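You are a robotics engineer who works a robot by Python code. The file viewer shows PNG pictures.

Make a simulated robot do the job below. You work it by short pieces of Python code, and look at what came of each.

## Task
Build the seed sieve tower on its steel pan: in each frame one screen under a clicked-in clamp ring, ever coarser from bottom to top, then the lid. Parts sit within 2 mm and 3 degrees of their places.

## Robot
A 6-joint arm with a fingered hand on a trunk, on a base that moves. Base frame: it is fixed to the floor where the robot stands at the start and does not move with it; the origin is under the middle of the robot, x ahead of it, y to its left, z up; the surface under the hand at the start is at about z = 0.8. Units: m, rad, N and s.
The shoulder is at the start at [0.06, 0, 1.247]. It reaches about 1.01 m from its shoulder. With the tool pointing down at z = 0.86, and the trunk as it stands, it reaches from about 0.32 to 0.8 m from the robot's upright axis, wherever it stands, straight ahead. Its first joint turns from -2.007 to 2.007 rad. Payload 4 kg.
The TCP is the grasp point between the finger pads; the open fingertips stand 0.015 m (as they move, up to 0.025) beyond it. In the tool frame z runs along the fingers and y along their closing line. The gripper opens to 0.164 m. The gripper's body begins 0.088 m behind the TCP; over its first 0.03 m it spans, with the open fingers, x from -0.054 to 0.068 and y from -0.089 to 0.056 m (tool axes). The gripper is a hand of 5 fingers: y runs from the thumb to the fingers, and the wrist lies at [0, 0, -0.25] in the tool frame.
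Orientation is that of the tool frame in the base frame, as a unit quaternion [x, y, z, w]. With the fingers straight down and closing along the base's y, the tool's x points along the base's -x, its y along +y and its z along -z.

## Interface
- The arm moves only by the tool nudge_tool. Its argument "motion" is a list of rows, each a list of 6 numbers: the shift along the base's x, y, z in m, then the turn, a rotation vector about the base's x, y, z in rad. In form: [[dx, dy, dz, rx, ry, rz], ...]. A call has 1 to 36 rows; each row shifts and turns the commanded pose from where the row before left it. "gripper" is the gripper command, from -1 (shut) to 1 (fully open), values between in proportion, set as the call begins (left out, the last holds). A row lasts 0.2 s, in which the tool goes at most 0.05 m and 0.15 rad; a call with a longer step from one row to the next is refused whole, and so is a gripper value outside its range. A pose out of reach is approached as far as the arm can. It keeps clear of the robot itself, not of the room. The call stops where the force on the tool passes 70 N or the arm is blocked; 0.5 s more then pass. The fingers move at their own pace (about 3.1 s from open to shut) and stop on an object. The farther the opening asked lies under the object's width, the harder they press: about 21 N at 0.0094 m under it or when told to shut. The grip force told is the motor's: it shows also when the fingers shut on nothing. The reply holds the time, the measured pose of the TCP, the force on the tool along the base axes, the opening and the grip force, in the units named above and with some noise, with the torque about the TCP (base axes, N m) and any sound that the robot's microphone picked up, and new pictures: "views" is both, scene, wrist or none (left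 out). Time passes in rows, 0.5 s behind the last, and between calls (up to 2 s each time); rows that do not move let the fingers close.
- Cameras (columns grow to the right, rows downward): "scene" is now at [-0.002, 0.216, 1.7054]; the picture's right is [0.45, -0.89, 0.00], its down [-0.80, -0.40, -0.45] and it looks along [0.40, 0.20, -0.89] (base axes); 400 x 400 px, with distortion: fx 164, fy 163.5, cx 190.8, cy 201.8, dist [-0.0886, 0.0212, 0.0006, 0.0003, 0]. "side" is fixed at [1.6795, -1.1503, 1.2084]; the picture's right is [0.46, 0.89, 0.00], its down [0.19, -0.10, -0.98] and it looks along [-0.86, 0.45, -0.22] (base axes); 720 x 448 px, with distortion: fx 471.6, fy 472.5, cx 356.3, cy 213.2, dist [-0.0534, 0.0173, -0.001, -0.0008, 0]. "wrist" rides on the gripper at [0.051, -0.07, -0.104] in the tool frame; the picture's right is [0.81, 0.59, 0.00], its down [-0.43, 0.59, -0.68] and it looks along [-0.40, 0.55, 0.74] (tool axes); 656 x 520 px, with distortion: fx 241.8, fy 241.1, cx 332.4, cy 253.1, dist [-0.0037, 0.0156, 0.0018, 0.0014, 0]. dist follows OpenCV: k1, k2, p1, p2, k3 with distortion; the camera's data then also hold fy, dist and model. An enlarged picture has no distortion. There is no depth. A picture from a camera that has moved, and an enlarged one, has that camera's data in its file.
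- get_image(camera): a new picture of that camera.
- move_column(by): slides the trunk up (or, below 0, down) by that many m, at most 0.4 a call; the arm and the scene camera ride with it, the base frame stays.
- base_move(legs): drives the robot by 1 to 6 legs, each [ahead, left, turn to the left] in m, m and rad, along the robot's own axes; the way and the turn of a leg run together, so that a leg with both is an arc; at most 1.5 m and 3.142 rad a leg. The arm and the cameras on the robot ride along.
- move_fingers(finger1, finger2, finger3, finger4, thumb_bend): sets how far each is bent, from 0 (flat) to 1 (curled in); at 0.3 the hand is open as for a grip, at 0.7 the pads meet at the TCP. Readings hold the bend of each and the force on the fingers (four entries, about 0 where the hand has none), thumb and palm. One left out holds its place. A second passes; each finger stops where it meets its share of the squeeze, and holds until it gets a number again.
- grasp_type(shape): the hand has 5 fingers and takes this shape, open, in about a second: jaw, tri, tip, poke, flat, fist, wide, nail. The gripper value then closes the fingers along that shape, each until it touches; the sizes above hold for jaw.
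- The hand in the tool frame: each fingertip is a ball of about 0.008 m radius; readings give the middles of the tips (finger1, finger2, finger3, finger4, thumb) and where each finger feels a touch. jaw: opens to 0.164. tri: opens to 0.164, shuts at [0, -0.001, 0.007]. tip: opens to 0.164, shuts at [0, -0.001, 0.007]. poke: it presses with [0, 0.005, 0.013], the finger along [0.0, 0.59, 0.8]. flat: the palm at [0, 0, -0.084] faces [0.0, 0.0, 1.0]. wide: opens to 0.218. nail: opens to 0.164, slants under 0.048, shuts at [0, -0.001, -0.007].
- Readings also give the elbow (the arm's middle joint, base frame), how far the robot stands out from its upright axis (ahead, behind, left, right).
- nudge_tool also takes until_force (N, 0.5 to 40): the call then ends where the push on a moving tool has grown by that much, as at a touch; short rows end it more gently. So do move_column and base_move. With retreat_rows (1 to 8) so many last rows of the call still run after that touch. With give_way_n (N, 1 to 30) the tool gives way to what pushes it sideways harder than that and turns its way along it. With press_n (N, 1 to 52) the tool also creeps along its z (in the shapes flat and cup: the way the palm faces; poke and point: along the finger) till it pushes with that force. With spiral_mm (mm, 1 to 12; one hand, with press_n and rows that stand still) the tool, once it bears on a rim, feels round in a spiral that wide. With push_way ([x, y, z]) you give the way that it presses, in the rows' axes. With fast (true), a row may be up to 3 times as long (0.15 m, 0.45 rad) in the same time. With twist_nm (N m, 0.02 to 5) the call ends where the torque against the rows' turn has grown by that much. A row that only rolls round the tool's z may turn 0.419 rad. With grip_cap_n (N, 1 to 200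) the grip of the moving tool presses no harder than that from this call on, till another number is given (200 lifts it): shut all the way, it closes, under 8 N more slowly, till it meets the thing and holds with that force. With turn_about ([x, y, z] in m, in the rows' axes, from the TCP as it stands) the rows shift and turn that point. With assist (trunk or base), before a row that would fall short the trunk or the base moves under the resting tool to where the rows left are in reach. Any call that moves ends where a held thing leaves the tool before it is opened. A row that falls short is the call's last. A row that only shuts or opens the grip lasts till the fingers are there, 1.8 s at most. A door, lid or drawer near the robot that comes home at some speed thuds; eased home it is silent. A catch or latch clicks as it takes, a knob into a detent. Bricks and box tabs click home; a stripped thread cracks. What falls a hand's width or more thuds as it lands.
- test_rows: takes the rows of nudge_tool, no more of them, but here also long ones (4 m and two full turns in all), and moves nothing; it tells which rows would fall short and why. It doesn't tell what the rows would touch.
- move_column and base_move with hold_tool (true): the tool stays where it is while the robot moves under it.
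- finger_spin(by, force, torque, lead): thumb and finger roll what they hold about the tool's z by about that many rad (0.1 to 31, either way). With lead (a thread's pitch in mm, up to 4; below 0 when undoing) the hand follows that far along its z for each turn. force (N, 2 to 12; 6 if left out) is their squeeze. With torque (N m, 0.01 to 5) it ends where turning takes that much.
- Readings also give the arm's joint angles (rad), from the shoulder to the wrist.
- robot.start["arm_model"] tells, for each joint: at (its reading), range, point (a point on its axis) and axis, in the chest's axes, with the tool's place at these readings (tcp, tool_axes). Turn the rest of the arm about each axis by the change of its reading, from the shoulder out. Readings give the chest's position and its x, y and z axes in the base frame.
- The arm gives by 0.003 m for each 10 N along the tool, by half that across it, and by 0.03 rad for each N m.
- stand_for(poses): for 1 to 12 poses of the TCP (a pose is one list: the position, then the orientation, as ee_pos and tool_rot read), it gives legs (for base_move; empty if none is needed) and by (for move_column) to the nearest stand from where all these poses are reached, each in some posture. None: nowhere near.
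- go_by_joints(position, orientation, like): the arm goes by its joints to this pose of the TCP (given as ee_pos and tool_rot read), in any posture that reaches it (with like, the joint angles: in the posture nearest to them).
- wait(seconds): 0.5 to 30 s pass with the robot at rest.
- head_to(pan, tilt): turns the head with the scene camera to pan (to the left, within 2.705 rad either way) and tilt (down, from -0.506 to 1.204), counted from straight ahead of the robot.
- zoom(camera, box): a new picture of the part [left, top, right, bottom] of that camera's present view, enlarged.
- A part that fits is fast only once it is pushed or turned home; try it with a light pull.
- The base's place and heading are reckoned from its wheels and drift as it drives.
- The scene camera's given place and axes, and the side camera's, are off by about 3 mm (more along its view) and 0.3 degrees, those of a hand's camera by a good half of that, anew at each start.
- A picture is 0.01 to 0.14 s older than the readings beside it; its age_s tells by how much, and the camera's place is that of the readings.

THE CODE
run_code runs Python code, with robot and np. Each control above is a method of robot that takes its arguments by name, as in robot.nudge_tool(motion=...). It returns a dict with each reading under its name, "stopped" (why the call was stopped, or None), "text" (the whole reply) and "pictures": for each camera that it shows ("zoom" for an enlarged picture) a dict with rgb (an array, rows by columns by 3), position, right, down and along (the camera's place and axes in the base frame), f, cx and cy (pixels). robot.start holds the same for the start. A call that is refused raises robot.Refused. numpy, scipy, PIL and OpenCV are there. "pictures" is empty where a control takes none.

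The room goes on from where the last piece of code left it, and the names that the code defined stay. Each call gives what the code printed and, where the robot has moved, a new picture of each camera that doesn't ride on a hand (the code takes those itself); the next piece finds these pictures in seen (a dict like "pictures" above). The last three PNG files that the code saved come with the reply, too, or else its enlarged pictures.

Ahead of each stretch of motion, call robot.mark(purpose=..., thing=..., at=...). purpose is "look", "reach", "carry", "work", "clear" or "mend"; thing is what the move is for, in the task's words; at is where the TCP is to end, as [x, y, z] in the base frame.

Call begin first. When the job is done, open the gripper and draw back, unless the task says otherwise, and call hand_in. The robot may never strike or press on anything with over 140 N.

Request:
begin()

```text
The code runs in /workdir/runs/start0.
t: 0.0
ee_pos: [0.4945, 0.1913, 1.0713]
tool_rot: [0.0, 1.0, -0.001, -0.001]
force: [0.4, -0.6, 0.2]
ft_torque: [-0.02, 0.0, 0.0]
grip_width: 0.164
grip_force: 0.1
shape: jaw
bend: [0.3, 0.3, 0.3, 0.3, 0.3]
finger forces: [0.0, 0.1, 0.0, 0.1, 0.0, 0.1]
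fingertips: [[0.0847, -0.0282, 0.007], [0.0534, 0.0738, 0.007], [-0.0527, 0.0735, 0.0067], [-0.0859, -0.0281, 0.0065], [0.0, -0.0901, 0.0068]]
joint angles: [-0.414, 0.328, 0.0, 1.993, 0.0, 0.82, -1.157]
elbow: [0.1984, 0.0611, 1.5681]
trunk travel left (down, up): [-0.775, 0.215]
robot x, y, heading: [-0.0006, 0.0023, 0.002]
stands out: [0.591, 0.308, 0.308, 0.308]
chest position: [0.0012, 0.0015, 1.2462]
chest axes: [[1.0, 0.0, -0.0012], [0.0, 1.0, -0.0015], [0.0012, 0.0015, 1.0]]
head pan, tilt: [0.463, 1.107]
at 0 s; pictures: scene, side
```

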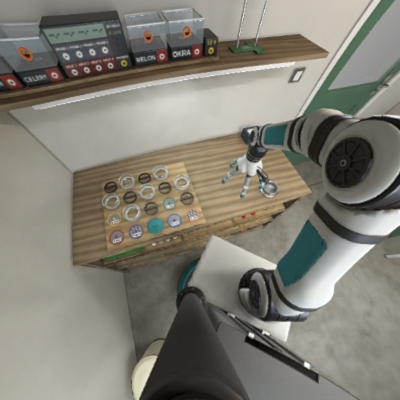

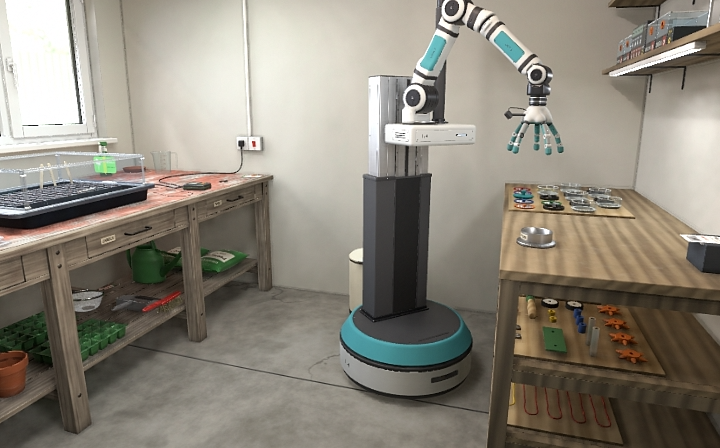

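```python
from PIL import Image
import json
print({k:v for k,v in robot.start.items() if k not in('pictures',)})
for k,p in robot.start['pictures'].items(): print(k,{a:b for a,b in p.items() if a!='rgb'})
z=robot.zoom(camera='scene',box=[95,155,215,275])
p=z['pictures']['zoom']; print({a:b for a,b in p.items() if a!='rgb'},p['rgb'].shape)
Image.fromarray(p['rgb']).save('a.png')
z=robot.zoom(camera='side',box=[490,160,650,260])
p=z['pictures']['zoom']; print({a:b for a,b in p.items() if a!='rgb'},p['rgb'].shape)
Image.fromarray(p['rgb']).save('b.png')
w=robot.get_image(camera='wrist')
p=w['pictures']['wrist']; print({a:b for a,b in p.items() if a!='rgb'},p['rgb'].shape)
Image.fromarray(p['rgb']).save('c.png')
```

```text
{'stopped': None, 'text': 't: 0.0\nee_pos: [0.4945, 0.1913, 1.0713]\ntool_rot: [0.0, 1.0, -0.001, -0.001]\nforce: [0.4, -0.6, 0.2]\nft_torque: [-0.02, 0.0, 0.0]\ngrip_width: 0.164\ngrip_force: 0.1\nshape: jaw\nbend: [0.3, 0.3, 0.3, 0.3, 0.3]\nfinger forces: [0.0, 0.1, 0.0, 0.1, 0.0, 0.1]\nfingertips: [[0.0847, -0.0282, 0.007], [0.0534, 0.0738, 0.007], [-0.0527, 0.0735, 0.0067], [-0.0859, -0.0281, 0.0065], [0.0, -0.0901, 0.0068]]\njoint angles: [-0.414, 0.328, 0.0, 1.993, 0.0, 0.82, -1.157]\nelbow: [0.1984, 0.0611, 1.5681]\ntrunk travel left (down, up): [-0.775, 0.215]\nrobot x, y, heading: [-0.0006, 0.0023, 0.002]\nstands out: [0.591, 0.308, 0.308, 0.308]\nchest position: [0.0012, 0.0015, 1.2462]\nchest axes: [[1.0, 0.0, -0.0012], [0.0, 1.0, -0.0015], [0.0012, 0.0015, 1.0]]\nhead pan, tilt: [0.463, 1.107]', 't': 0.0, 'ee_pos': [0.4945, 0.1913, 1.0713], 'tool_rot': [0.0, 1.0, -0.001, -0.001], 'force': [0.4, -0.6, 0.2], 'ft_torque': [-0.02, 0.0, 0.0], 'grip_width': 0.164, 'grip_force': 0.1, 'shape': 'jaw', 'bend': [0.3, 0.3, 0.3, 0.3, 0.3], 'finger forces':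 [0.0, 0.1, 0.0, 0.1, 0.0, 0.1], 'fingertips': [[0.0847, -0.0282, 0.007], [0.0534, 0.0738, 0.007], [-0.0527, 0.0735, 0.0067], [-0.0859, -0.0281, 0.0065], [0.0, -0.0901, 0.0068]], 'joint angles': [-0.414, 0.328, 0.0, 1.993, 0.0, 0.82, -1.157], 'elbow': [0.1984, 0.0611, 1.5681], 'trunk travel left (down, up)': [-0.775, 0.215], 'robot x, y, heading': [-0.0006, 0.0023, 0.002], 'stands out': [0.591, 0.308, 0.308, 0.308], 'chest position': [0.0012, 0.0015, 1.2462], 'chest axes': [[1.0, 0.0, -0.0012], [0.0, 1.0, -0.0015], [0.0012, 0.0015, 1.0]], 'head pan, tilt': [0.463, 1.107], 'arm_model': {'at': [-0.41312, 0.32725, 0.0, 1.99334, 0.00052, 0.82048, -1.15785], 'range': [[-1.95477, 1.95477], [-0.31416, 2.70526], [0.0, 0.0], [0.03491, 2.56563], [-2.86234, 2.86234], [-1.41372, 1.41372], [-3.00197, 3.00197]], 'point': [[0.0587, -0.0018, -0.0996], [0.0586, -0.0019, 0.0004], [0.0896, 0.0116, 0.1007], [0.1958, 0.058, 0.3222], [0.3069, 0.1067, 0.2627], [0.4913, 0.1878, 0.0757], [0.4914, 0.1879, 0.0057]], 'axis': [[0.0012, 0.0015, -1.0], [-0.4015, 0.9158, 0.0009], [0.0, 0.0, 0.0], [-0.4015, 0.9158, 0.0009], [0.6709, 0.2949, -0.6804], [-0.4013, 0.916, 0.0013], [0.0014, 0.002, -1.0]], 'slides': [False, False, False, False, False, False, False], 'tcp': [0.4917, 0.1883, -0.1743], 'tool_axes': [[-1.0, 0.0, -0.0014], [0.0, 1.0, 0.002], [0.0014, 0.002, -1.0]]}}
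scene {'position': array([-0.002 ,  0.216 ,  1.7054]), 'right': array([ 0.4465, -0.8948,  0.0009]), 'down': array([-0.8003, -0.3998, -0.4469]), 'along': array([ 0.4002,  0.1989, -0.8946]), 'f': 164.0, 'cx': 190.8, 'cy': 201.8, 'fy': 163.5, 'dist': array([-0.0886,  0.0212,  0.0006,  0.0003,  0.    ]), 'model': 'radial', 'age_s': 0.045}
wrist {'position': array([0.4435, 0.122 , 1.1756]), 'right': array([-0.809 ,  0.5878,  0.0009]), 'down': array([0.4336, 0.5957, 0.6761]), 'along': array([ 0.3968,  0.5474, -0.7368]), 'f': 241.8, 'cx': 332.4, 'cy': 253.1, 'fy': 241.1, 'dist': array([-0.0037,  0.0156,  0.0018,  0.0014,  0.    ]), 'model': 'radial', 'age_s': 0.043}
side {'position': array([ 1.6795, -1.1503,  1.2084]), 'right': array([0.4639, 0.8859, 0.    ]), 'down': array([ 0.1932, -0.1012, -0.9759]), 'along': array([-0.8646,  0.4527, -0.2181]), 'f': 471.6, 'cx': 356.3, 'cy': 213.2, 'fy': 472.5, 'dist': array([-0.0534,  0.0173, -0.001 , -0.0008,  0.    ]), 'model': 'radial', 'age_s': 0.043}
{'position': array([-0.002 ,  0.216 ,  1.7054]), 'right': array([ 0.4465, -0.8948,  0.0009]), 'down': array([-0.8003, -0.3998, -0.4469]), 'along': array([ 0.4002,  0.1989, -0.8946]), 'f': 522.5, 'cx': 320.5, 'cy': 155.2, 'age_s': 0.045} (400, 400, 3)
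{'position': array([ 1.6795, -1.1503,  1.2084]), 'right': array([0.4639, 0.8859, 0.    ]), 'down': array([ 0.1932, -0.1012, -0.9759]), 'along': array([-0.8646,  0.4527, -0.2181]), 'f': 2049.9, 'cx': -583.9, 'cy': 238.1, 'age_s': 0.043} (450, 720, 3)
{'position': array([0.4435, 0.122 , 1.1756]), 'right': array([-0.809 ,  0.5878,  0.0009]), 'down': array([0.4336, 0.5957, 0.6761]), 'along': array([ 0.3968,  0.5474, -0.7368]), 'f': 241.8, 'cx': 332.4, 'cy': 253.1, 'fy': 241.1, 'dist': array([-0.0037,  0.0156,  0.0018,  0.0014,  0.    ]), 'model': 'radial', 'age_s': 0.043} (520, 656, 3)
at 0 s; pictures: a.png, b.png, c.png
```

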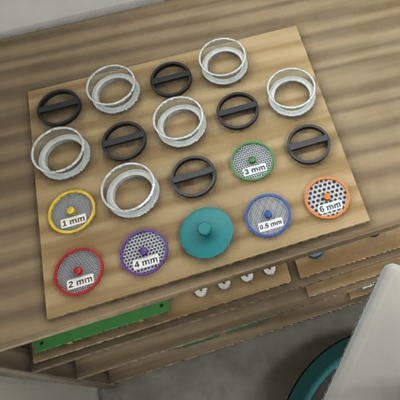

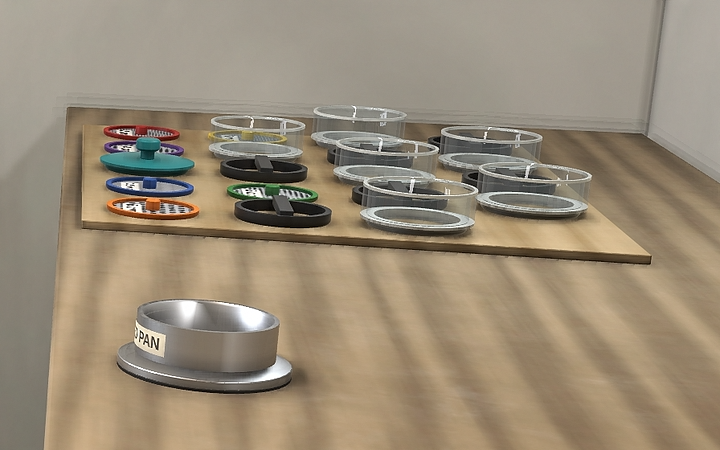

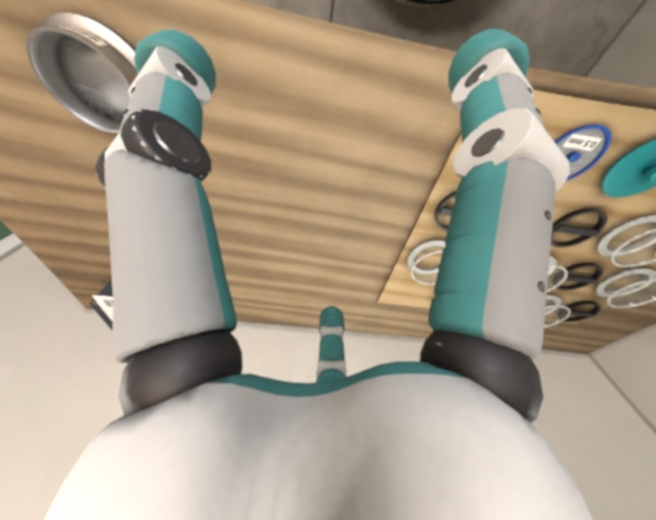

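```python
def zoom(cam,box,name=None,scale=1):
    z=robot.zoom(camera=cam,box=[int(b) for b in box]); p=z['pictures']['zoom']
    if name:
        im=Image.fromarray(p['rgb'])
        if scale!=1: im=im.resize((int(im.width*scale),int(im.height*scale)),Image.BICUBIC)
        im.save(name)
    return p
p1=zoom('side',[505,178,585,228],'a.png',2)
p2=zoom('side',[560,178,640,228],'b.png',2)
p3=zoom('side',[500,210,580,260],'c.png',2)
for p in(p1,p2,p3): print(p['f'],p['cx'],p['cy'],p['rgb'].shape)
```

```text
4135.0 -1312.0 314.4 (450, 720, 3)
4073.9 -1778.4 313.1 (450, 720, 3)
4130.6 -1265.9 31.0 (450, 720, 3)
at 0 s; pictures: a.png, b.png, c.png
```

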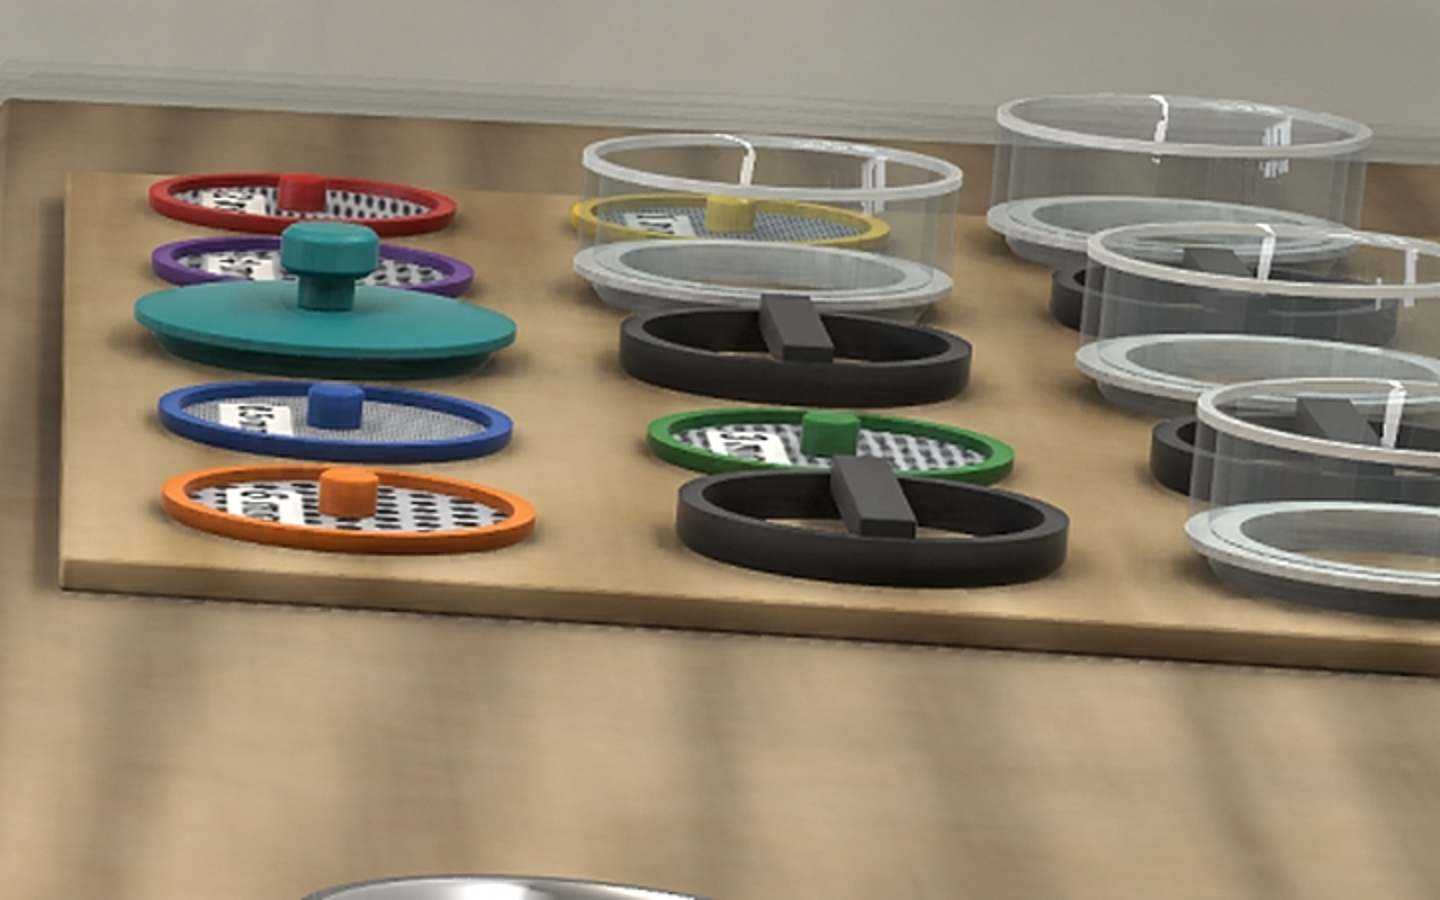

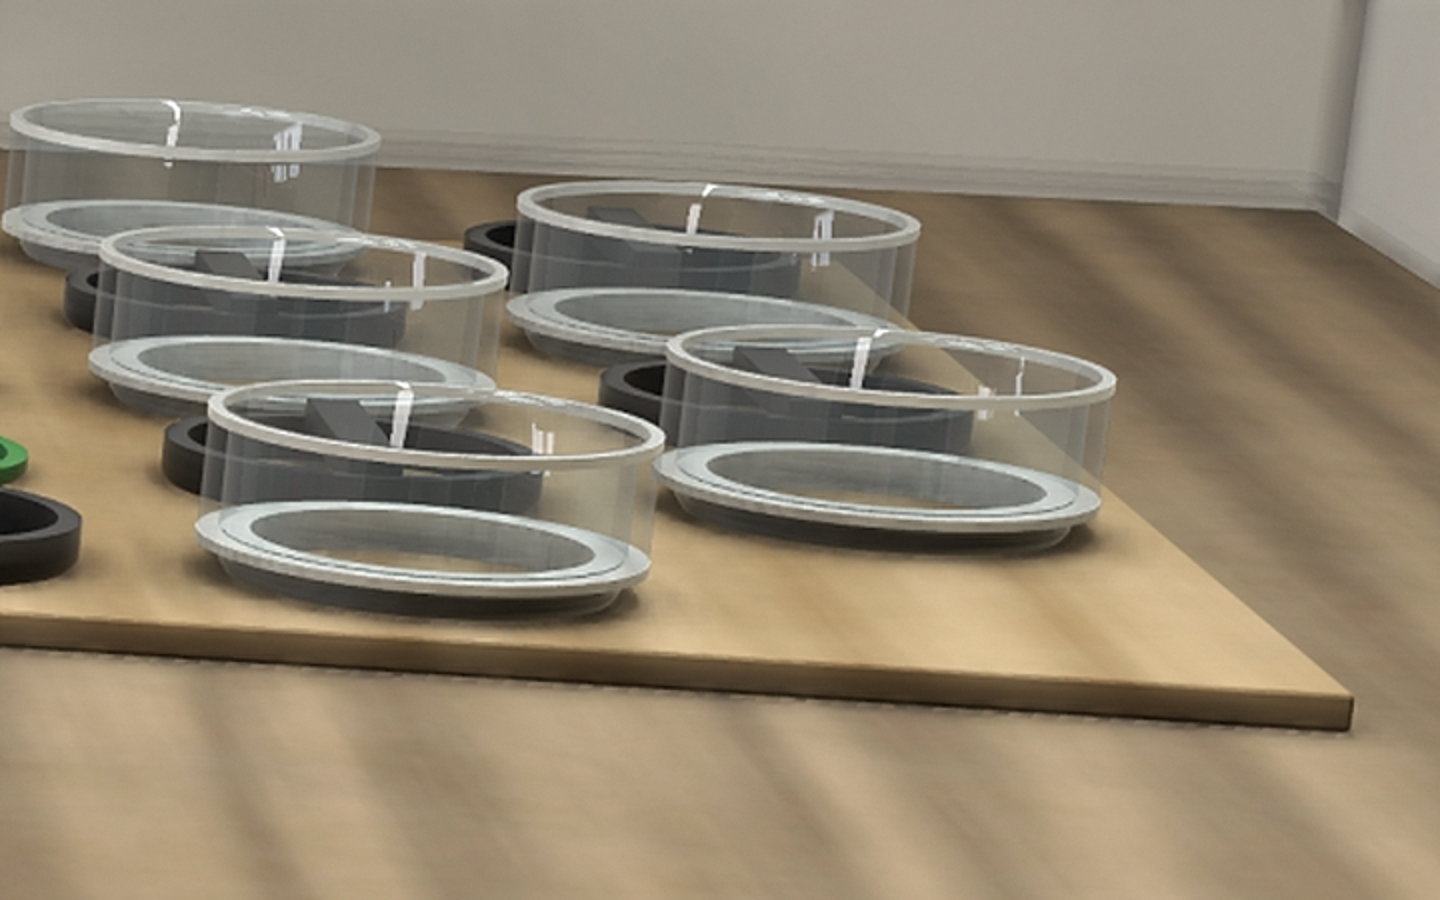

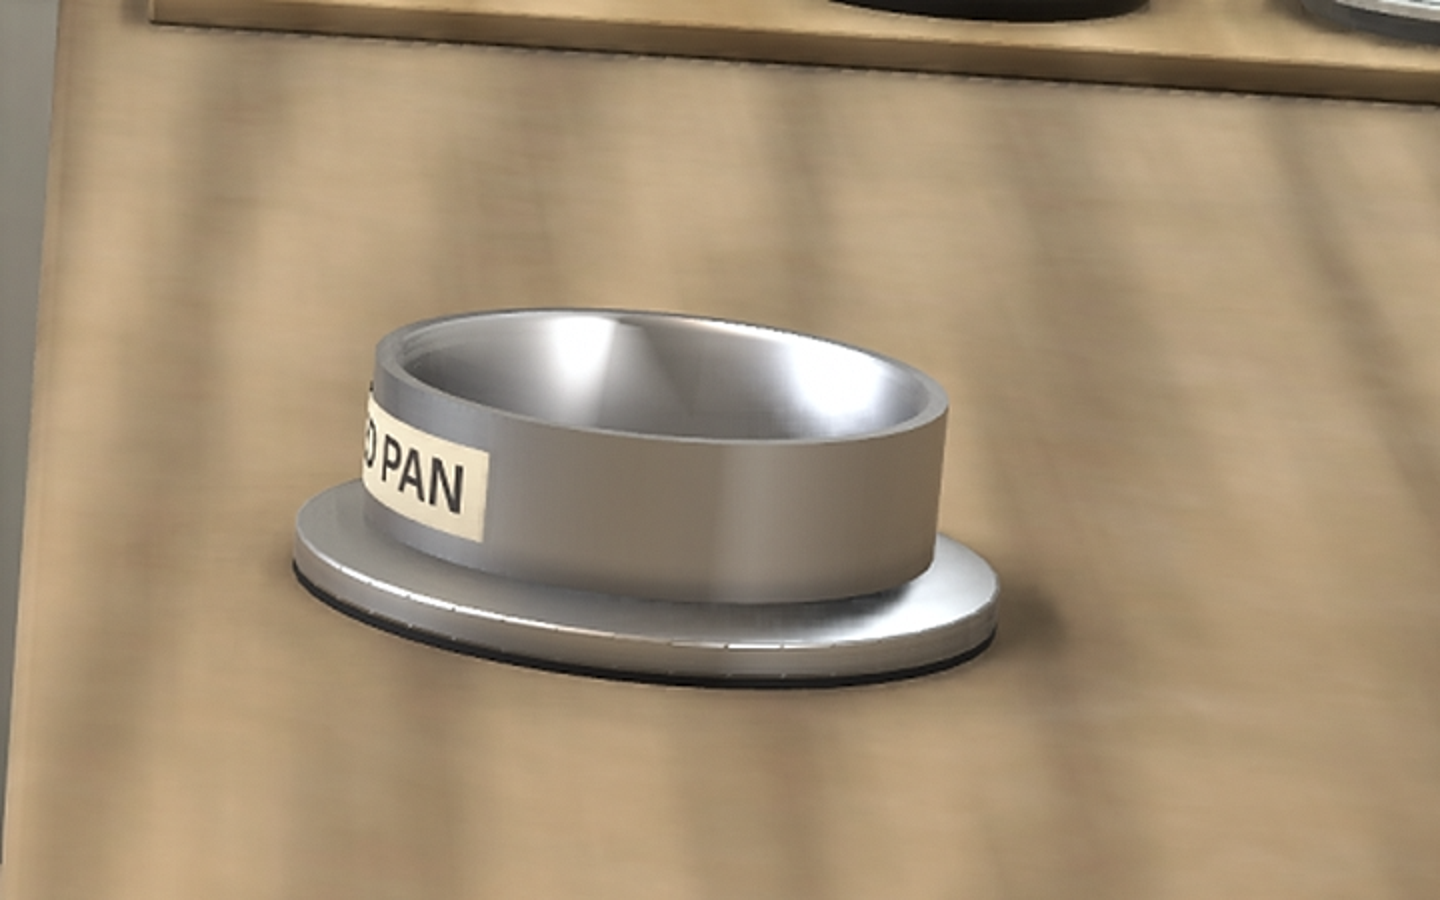

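```python
q1=zoom('scene',[100,195,160,255],'a.png',2.4)
q2=zoom('scene',[148,180,208,240],'b.png',2.4)
q3=zoom('scene',[240,158,300,218],'c.png',2.4)
for p in(q1,q2,q3): print(p['f'],p['cx'],p['cy'],p['rgb'].shape)
```

```text
1038.0 595.7 47.4 (400, 400, 3)
1079.7 285.4 145.0 (400, 400, 3)
1016.9 -307.7 290.0 (400, 400, 3)
at 0 s; pictures: a.png, b.png, c.png
```

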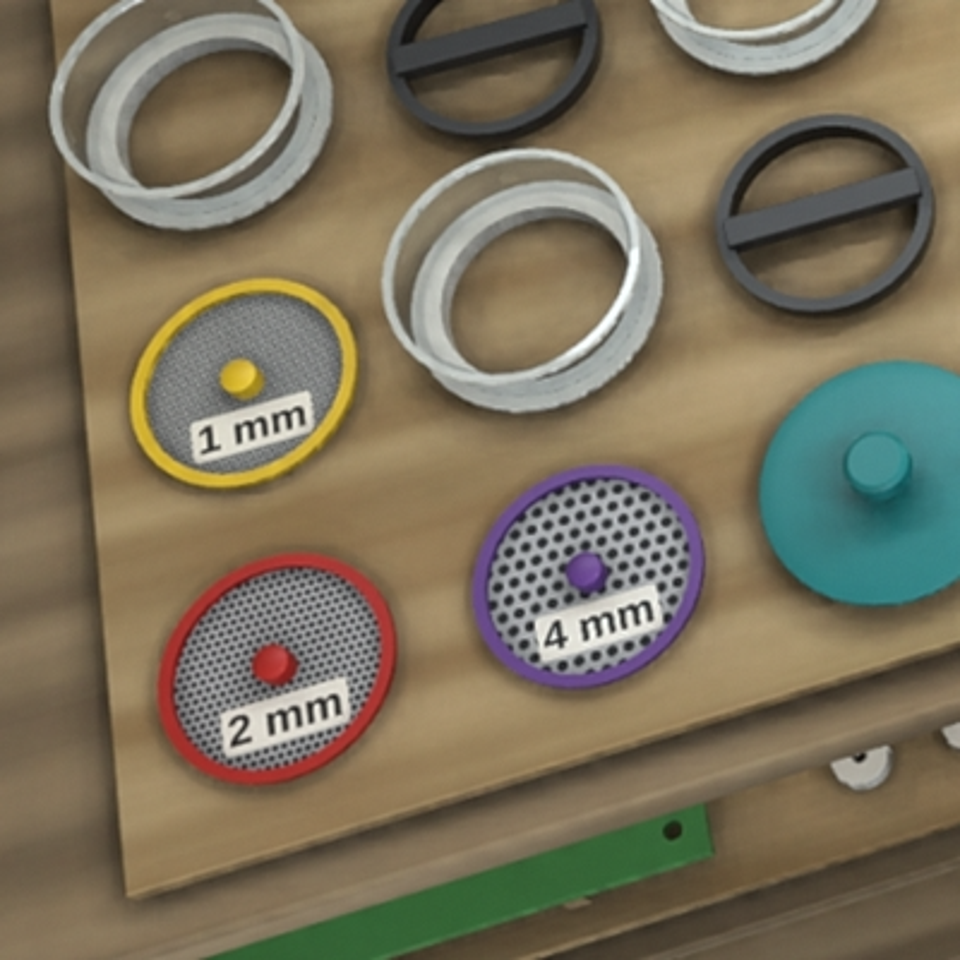

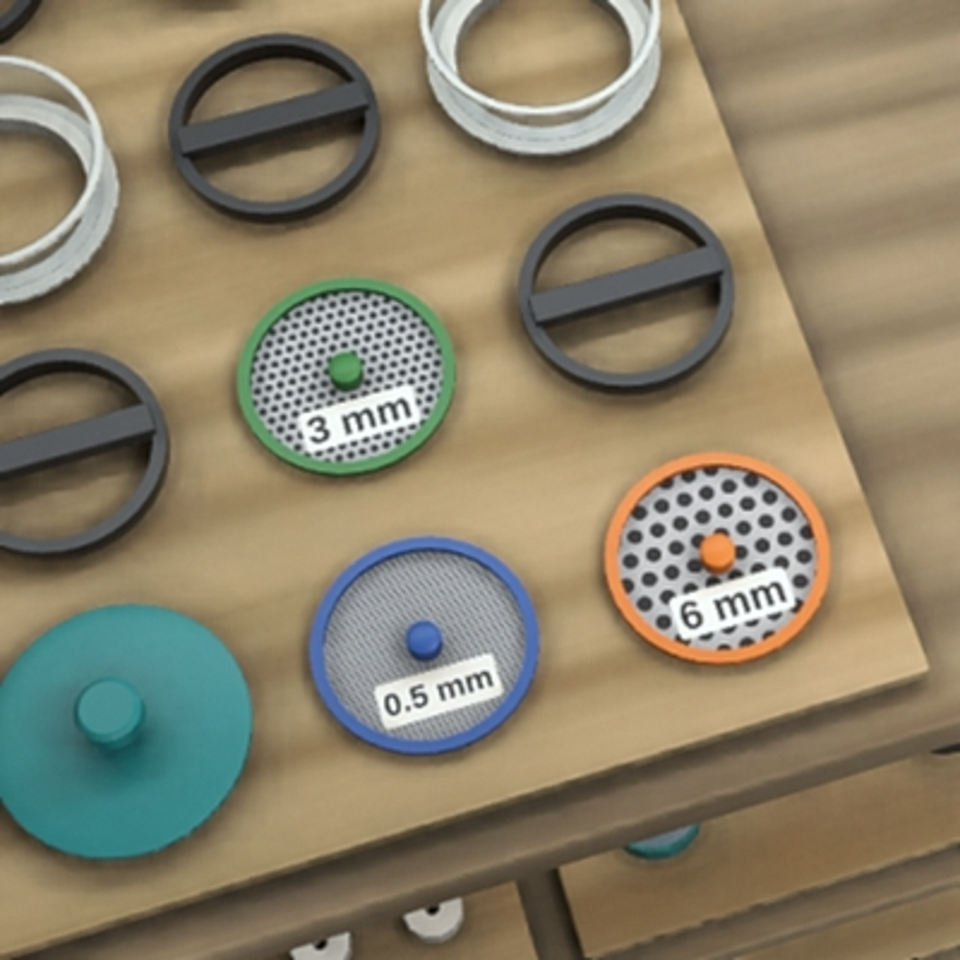

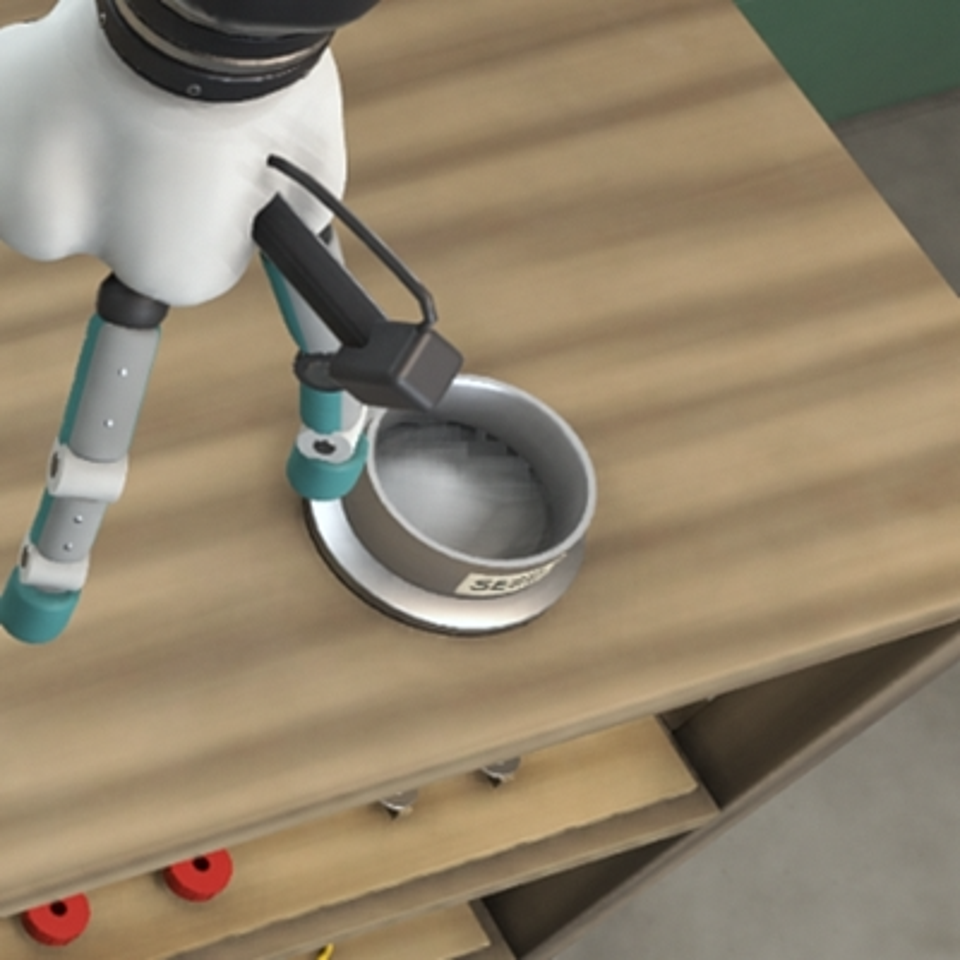

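```python
zoom('side',[650,210,720,280],'a.png',1.5)
zoom('scene',[95,160,155,220],'b.png',2.4)
zoom('scene',[140,150,200,210],'c.png',2.4)
```

```text
at 0 s; pictures: a.png, b.png, c.png
```

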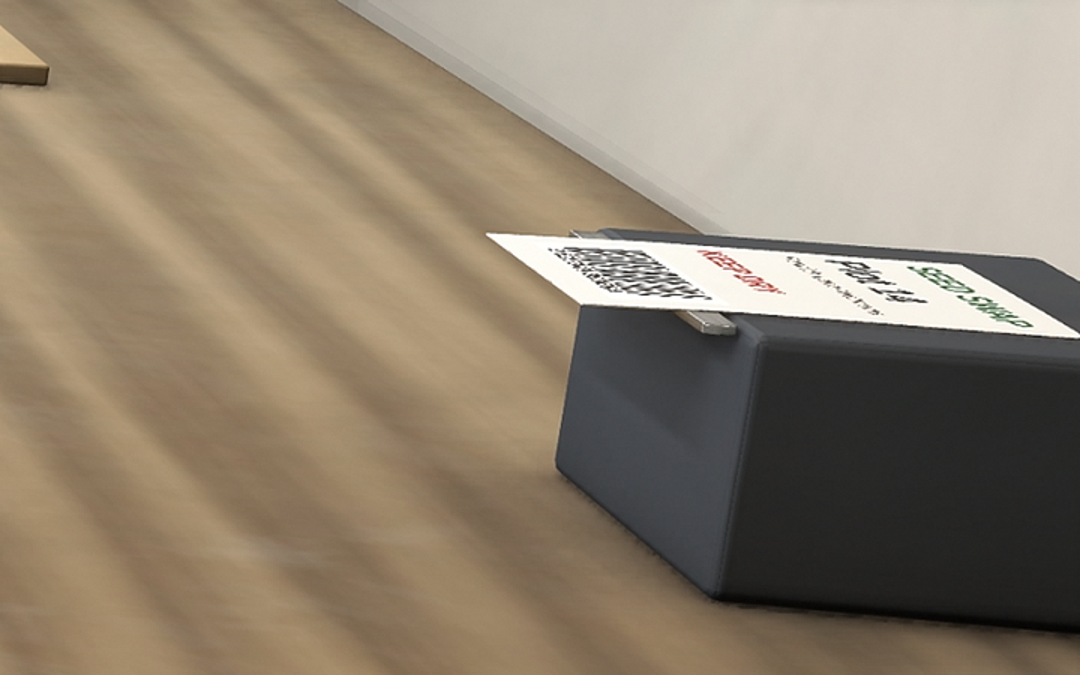

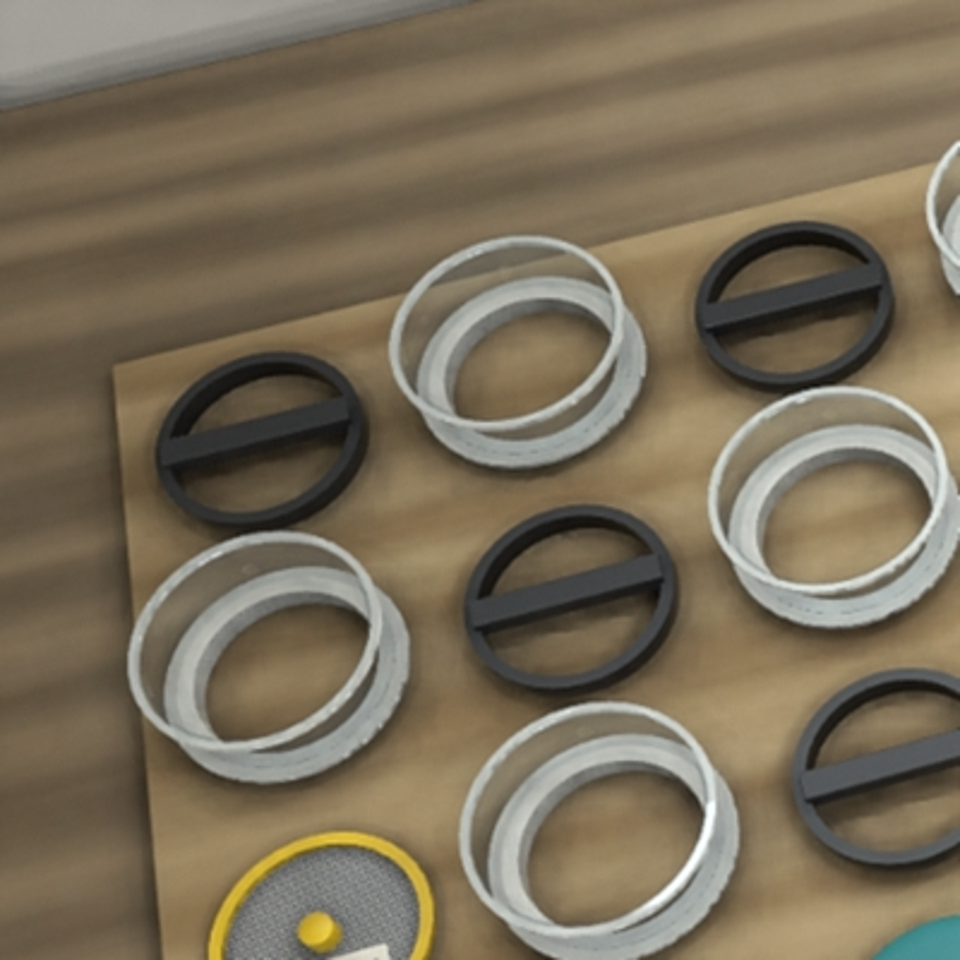

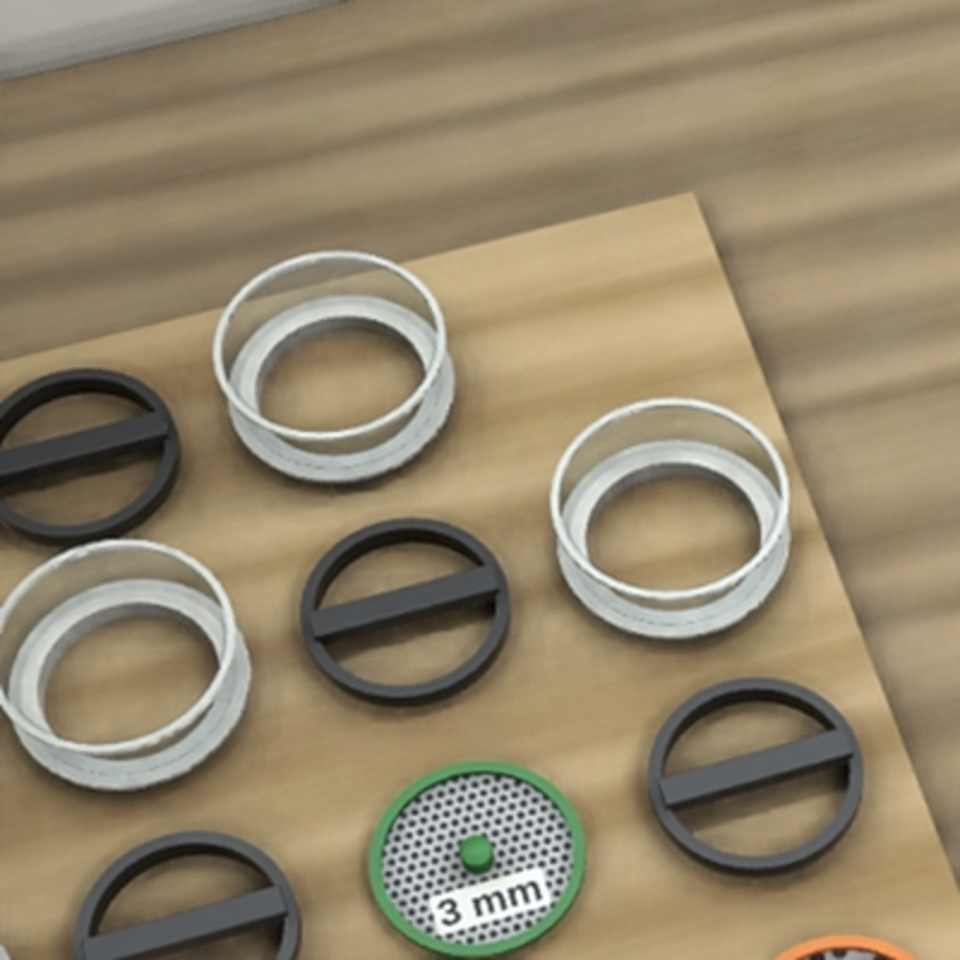

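```python
import cv2
from scipy.spatial.transform import Rotation as Rot
from scipy.optimize import least_squares
def camR(p): return np.array([p['right'],p['down'],p['along']])
def proj(p,X):
    X=np.atleast_2d(X).astype(float); c=(X-p['position'])@camR(p).T
    x=c[:,0]/c[:,2]; y=c[:,1]/c[:,2]
    if 'dist' in p:
        k1,k2,p1_,p2_,k3=p['dist']; r2=x*x+y*y; d=1+k1*r2+k2*r2*r2+k3*r2**3
        x,y=x*d+2*p1_*x*y+p2_*(r2+2*x*x), y*d+p1_*(r2+2*y*y)+2*p2_*x*y
    return np.c_[p['f']*x+p['cx'],p.get('fy',p['f'])*y+p['cy']]
def ray(p,uv,s=1):
    uv=(np.atleast_2d(uv).astype(float)+0.5)/s-0.5
    if 'dist' in p:
        K=np.array([[p['f'],0,p['cx']],[0,p.get('fy',p['f']),p['cy']],[0,0,1]])
        n=cv2.undistortPointsIter(uv.reshape(-1,1,2),K,np.array(p['dist']),None,None,(3,50,1e-9)).reshape(-1,2)
    else: n=(uv-[p['cx'],p['cy']])/p['f']
    d=np.c_[n,np.ones(len(n))]@camR(p); return d/np.linalg.norm(d,axis=1)[:,None]
def onz(p,uv,z,s=1):
    d=ray(p,uv,s); t=(z-p['position'][2])/d[:,2]; return p['position']+d*t[:,None]
def tri(obs):
    A=np.zeros((3,3));b=np.zeros(3);L=[]
    for p,uv,s in obs:
        d=ray(p,uv,s)[0]; M=np.eye(3)-np.outer(d,d); A+=M;b+=M@p['position'];L.append((M,p['position']))
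    X=np.linalg.solve(A,b); return X,[round(1000*np.linalg.norm(M@(X-o)),1) for M,o in L]
np.set_printoptions(precision=4,suppress=True,linewidth=160)
for n,q,a,b in [('red',q1,(271,663),(302,178)),('lid',q1,(877,463),(330,231)),('yellow',q1,(238,376),(731,200)),('green',q2,(344,369),(830,416)),('blue',q2,(423,637),(336,389)),('orange',q2,(716,550),(349,473)),('boardcorner',q2,(928,668),(62,560)),('boardcorner2',q1,(128,893),(68,172))]:
    print(n,*tri([(q,a,2.4),(p1,b,2)]))
print('pan',*tri([(q3,(481,470),2.4),(p3,(662,377),2)]))
```

```text
red [0.0067 0.677  0.8225] [np.float64(8.8), np.float64(8.8)]
lid [0.1628 0.5176 0.8436] [np.float64(7.6), np.float64(7.6)]
yellow [0.0881 0.7564 0.8229] [np.float64(8.7), np.float64(8.7)]
green [0.3213 0.5185 0.8227] [np.float64(7.4), np.float64(7.4)]
blue [0.2408 0.4392 0.8222] [np.float64(7.9), np.float64(7.9)]
orange [0.3184 0.36   0.8223] [np.float64(7.5), np.float64(7.5)]
boardcorner [0.3162 0.2726 0.8092] [np.float64(7.8), np.float64(7.8)]
boardcorner2 [-0.0799  0.6761  0.8113] [np.float64(9.4), np.float64(9.4)]
pan [ 0.7008 -0.0008  0.8405] [np.float64(5.0), np.float64(5.0)]
at 0 s; pictures: none, as the robot has not moved
```

```python
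qa=zoom('scene',[95,160,155,220]); qb=zoom('scene',[140,150,200,210])
ZB=0.808
P0={}
def put(n,q,uv,z): P0[n]=onz(q,uv,z,2.4)[0]
put('s2',q1,(271,663),.822);put('s4',q1,(585,572),.822);put('s1',q1,(238,376),.822);put('lid',q1,(877,463),.843)
put('s3',q2,(344,369),.822);put('s05',q2,(423,637),.822);put('s6',q2,(716,550),.822)
put('rA',qb,(755,768),.822);put('rB',qb,(406,603),.822);put('rC',q1,(822,208),.822);put('rD',qa,(567,592),.822);put('rE',qa,(793,298),.822);put('rF',qa,(256,433),.822)
put('fA',qb,(670,499),.845);put('fB',qb,(330,345),.845);put('fC',qa,(829,490),.845);put('fD',qa,(589,820),.845);put('fE',qa,(506,334),.845);put('fF',qa,(255,642),.845)
put('pan',q3,(481,470),.838)
e=P0['s2']-P0['s6']; e[2]=0; U=e/np.linalg.norm(e); V=np.array([U[1],-U[0],0]); print(U,V,np.degrees(np.arctan2(V[1],V[0])))
for n,X in P0.items(): print(n,X,'u,v',round(X@U,4),round(X@V,4))
for q,uv in[(q3,(0,912)),(q3,(960,620)),(q2,(960,712)),(q1,(400,868))]:
    X=onz(q,uv,0.8,2.4)[0]; print('edge',X,X@U,X@V)
# sizes
for n,q,a,b,z in[('screen',q2,(604,556),(830,556),.812),('ring',q2,(518,292),(733,292),.818),('frame',qb,(551,499),(789,499),.845),('pan',q3,(366,448),(597,492),.838)]:
    print(n,np.linalg.norm(onz(q,a,z,2.4)-onz(q,b,z,2.4)))
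zoom('side',[330,230,560,448],'a.png',2)
zoom('scene',[60,130,330,400],'b.png',2.4)
```

```text
[-0.6988  0.7153  0.    ] [0.7153 0.6988 0.    ] 44.32842422119474
s2 [0.0124 0.6849 0.822 ] u,v 0.4813 0.4875
s4 [0.09  0.604 0.822] u,v 0.3692 0.4864
s1 [0.0941 0.7648 0.822 ] u,v 0.4814 0.6018
lid [0.1683 0.5238 0.843 ] u,v 0.2571 0.4864
s3 [0.3275 0.5246 0.822 ] u,v 0.1464 0.6009
s05 [0.2467 0.4453 0.822 ] u,v 0.1461 0.4876
s6 [0.3243 0.3656 0.822 ] u,v 0.0349 0.4875
rA [0.4074 0.4451 0.822 ] u,v 0.0337 0.6025
rB [0.4116 0.6045 0.822 ] u,v 0.1448 0.7168
rC [0.251 0.606 0.822] u,v 0.2581 0.603
rD [0.2546 0.7665 0.822 ] u,v 0.3704 0.7178
rE [0.4152 0.7653 0.822 ] u,v 0.2574 0.8318
rF [0.2584 0.9272 0.822 ] u,v 0.4827 0.8327
fA [0.4898 0.5249 0.845 ] u,v 0.0332 0.7171
fB [0.4942 0.6858 0.845 ] u,v 0.1453 0.8327
fC [0.3329 0.686  0.845 ] u,v 0.2581 0.7175
fD [0.1721 0.6868 0.845 ] u,v 0.371 0.603
fE [0.3361 0.8472 0.845 ] u,v 0.3712 0.8324
fF [0.1758 0.8474 0.845 ] u,v 0.4833 0.7178
pan [0.7076 0.0015 0.838 ] u,v -0.4933 0.5072
edge [0.4485 0.1124 0.8   ] -0.23298830738599555 0.39933765659409115
edge [ 0.7553 -0.2069  0.8   ] -0.6757618935279257 0.39569782239700085
edge [0.3151 0.2615 0.8   ] -0.033136810330790495 0.4081701259029679
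edge [-0.0253  0.6098  0.8   ] 0.45392500606961833 0.407989020476509
screen 0.08375481954792706
ring 0.08320973899919859
frame 0.09498807870150577
pan 0.0940209562868582
at 0 s; pictures: a.png, b.png
```

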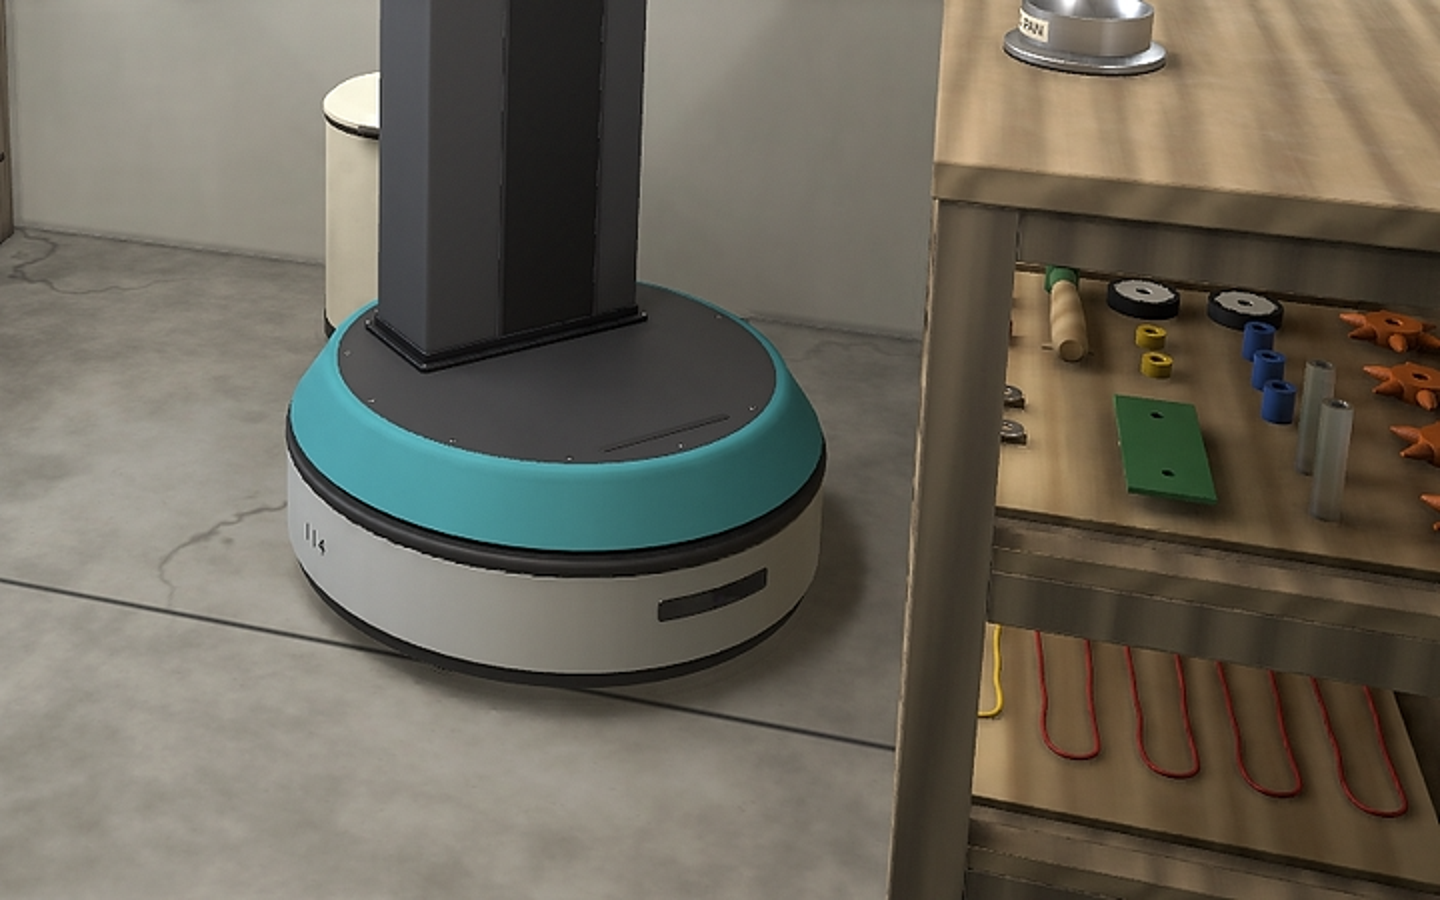

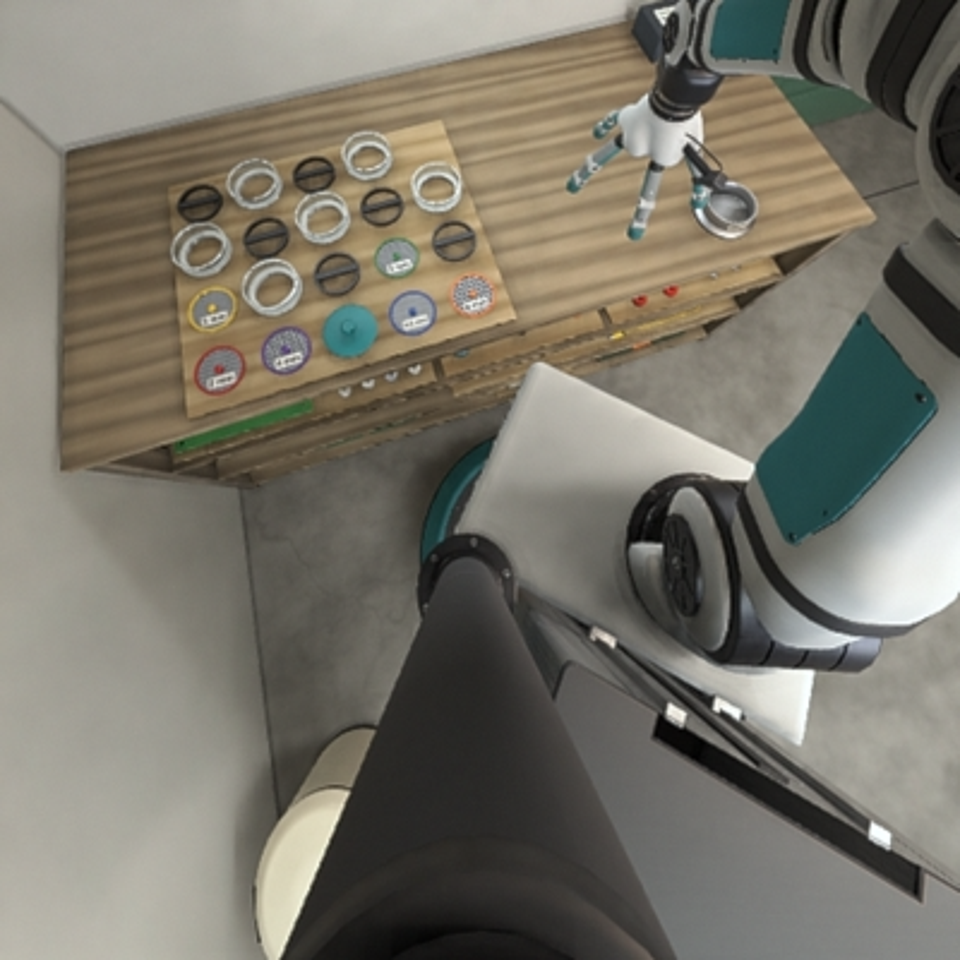

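```python
def zavg(cam,box,n=4,name=None,scale=1,crop=None,gain=None):
    ps=[zoom(cam,box) for i in range(n)]
    p=dict(ps[0]); p['rgb']=np.mean([q['rgb'].astype(float) for q in ps],0)
    for k in('position','right','down','along'): p[k]=np.mean([q[k] for q in ps],0)
    if name: show(p,name,scale,crop,gain)
    return p
def show(p,name,scale=1,crop=None,gain=None):
    a=p['rgb'].astype(float)
    if crop: a=a[crop[1]:crop[3],crop[0]:crop[2]]
    if gain: a=255*(np.clip(a,0,255)/255)**gain
    a=cv2.resize(a,None,fx=scale,fy=scale,interpolation=cv2.INTER_CUBIC)
    Image.fromarray(np.clip(a,0,255).astype(np.uint8)).save(name)
a1=zavg('side',[568,196,600,216],4,'a.png',2)
a2=zavg('side',[538,196,570,216],4,'b.png',2,gain=0.6)
a3=zavg('side',[509,189,541,211],4,'c.png',2)
for p in(a1,a2,a3): print(p['f'],p['cx'],p['cy'],p['rgb'].shape)
```

```text
6889.3 -3010.6 329.0 (450, 720, 3)
6889.3 -2557.4 329.7 (450, 720, 3)
6889.3 -2123.5 417.8 (450, 720, 3)
at 0 s; pictures: a.png, b.png, c.png
```

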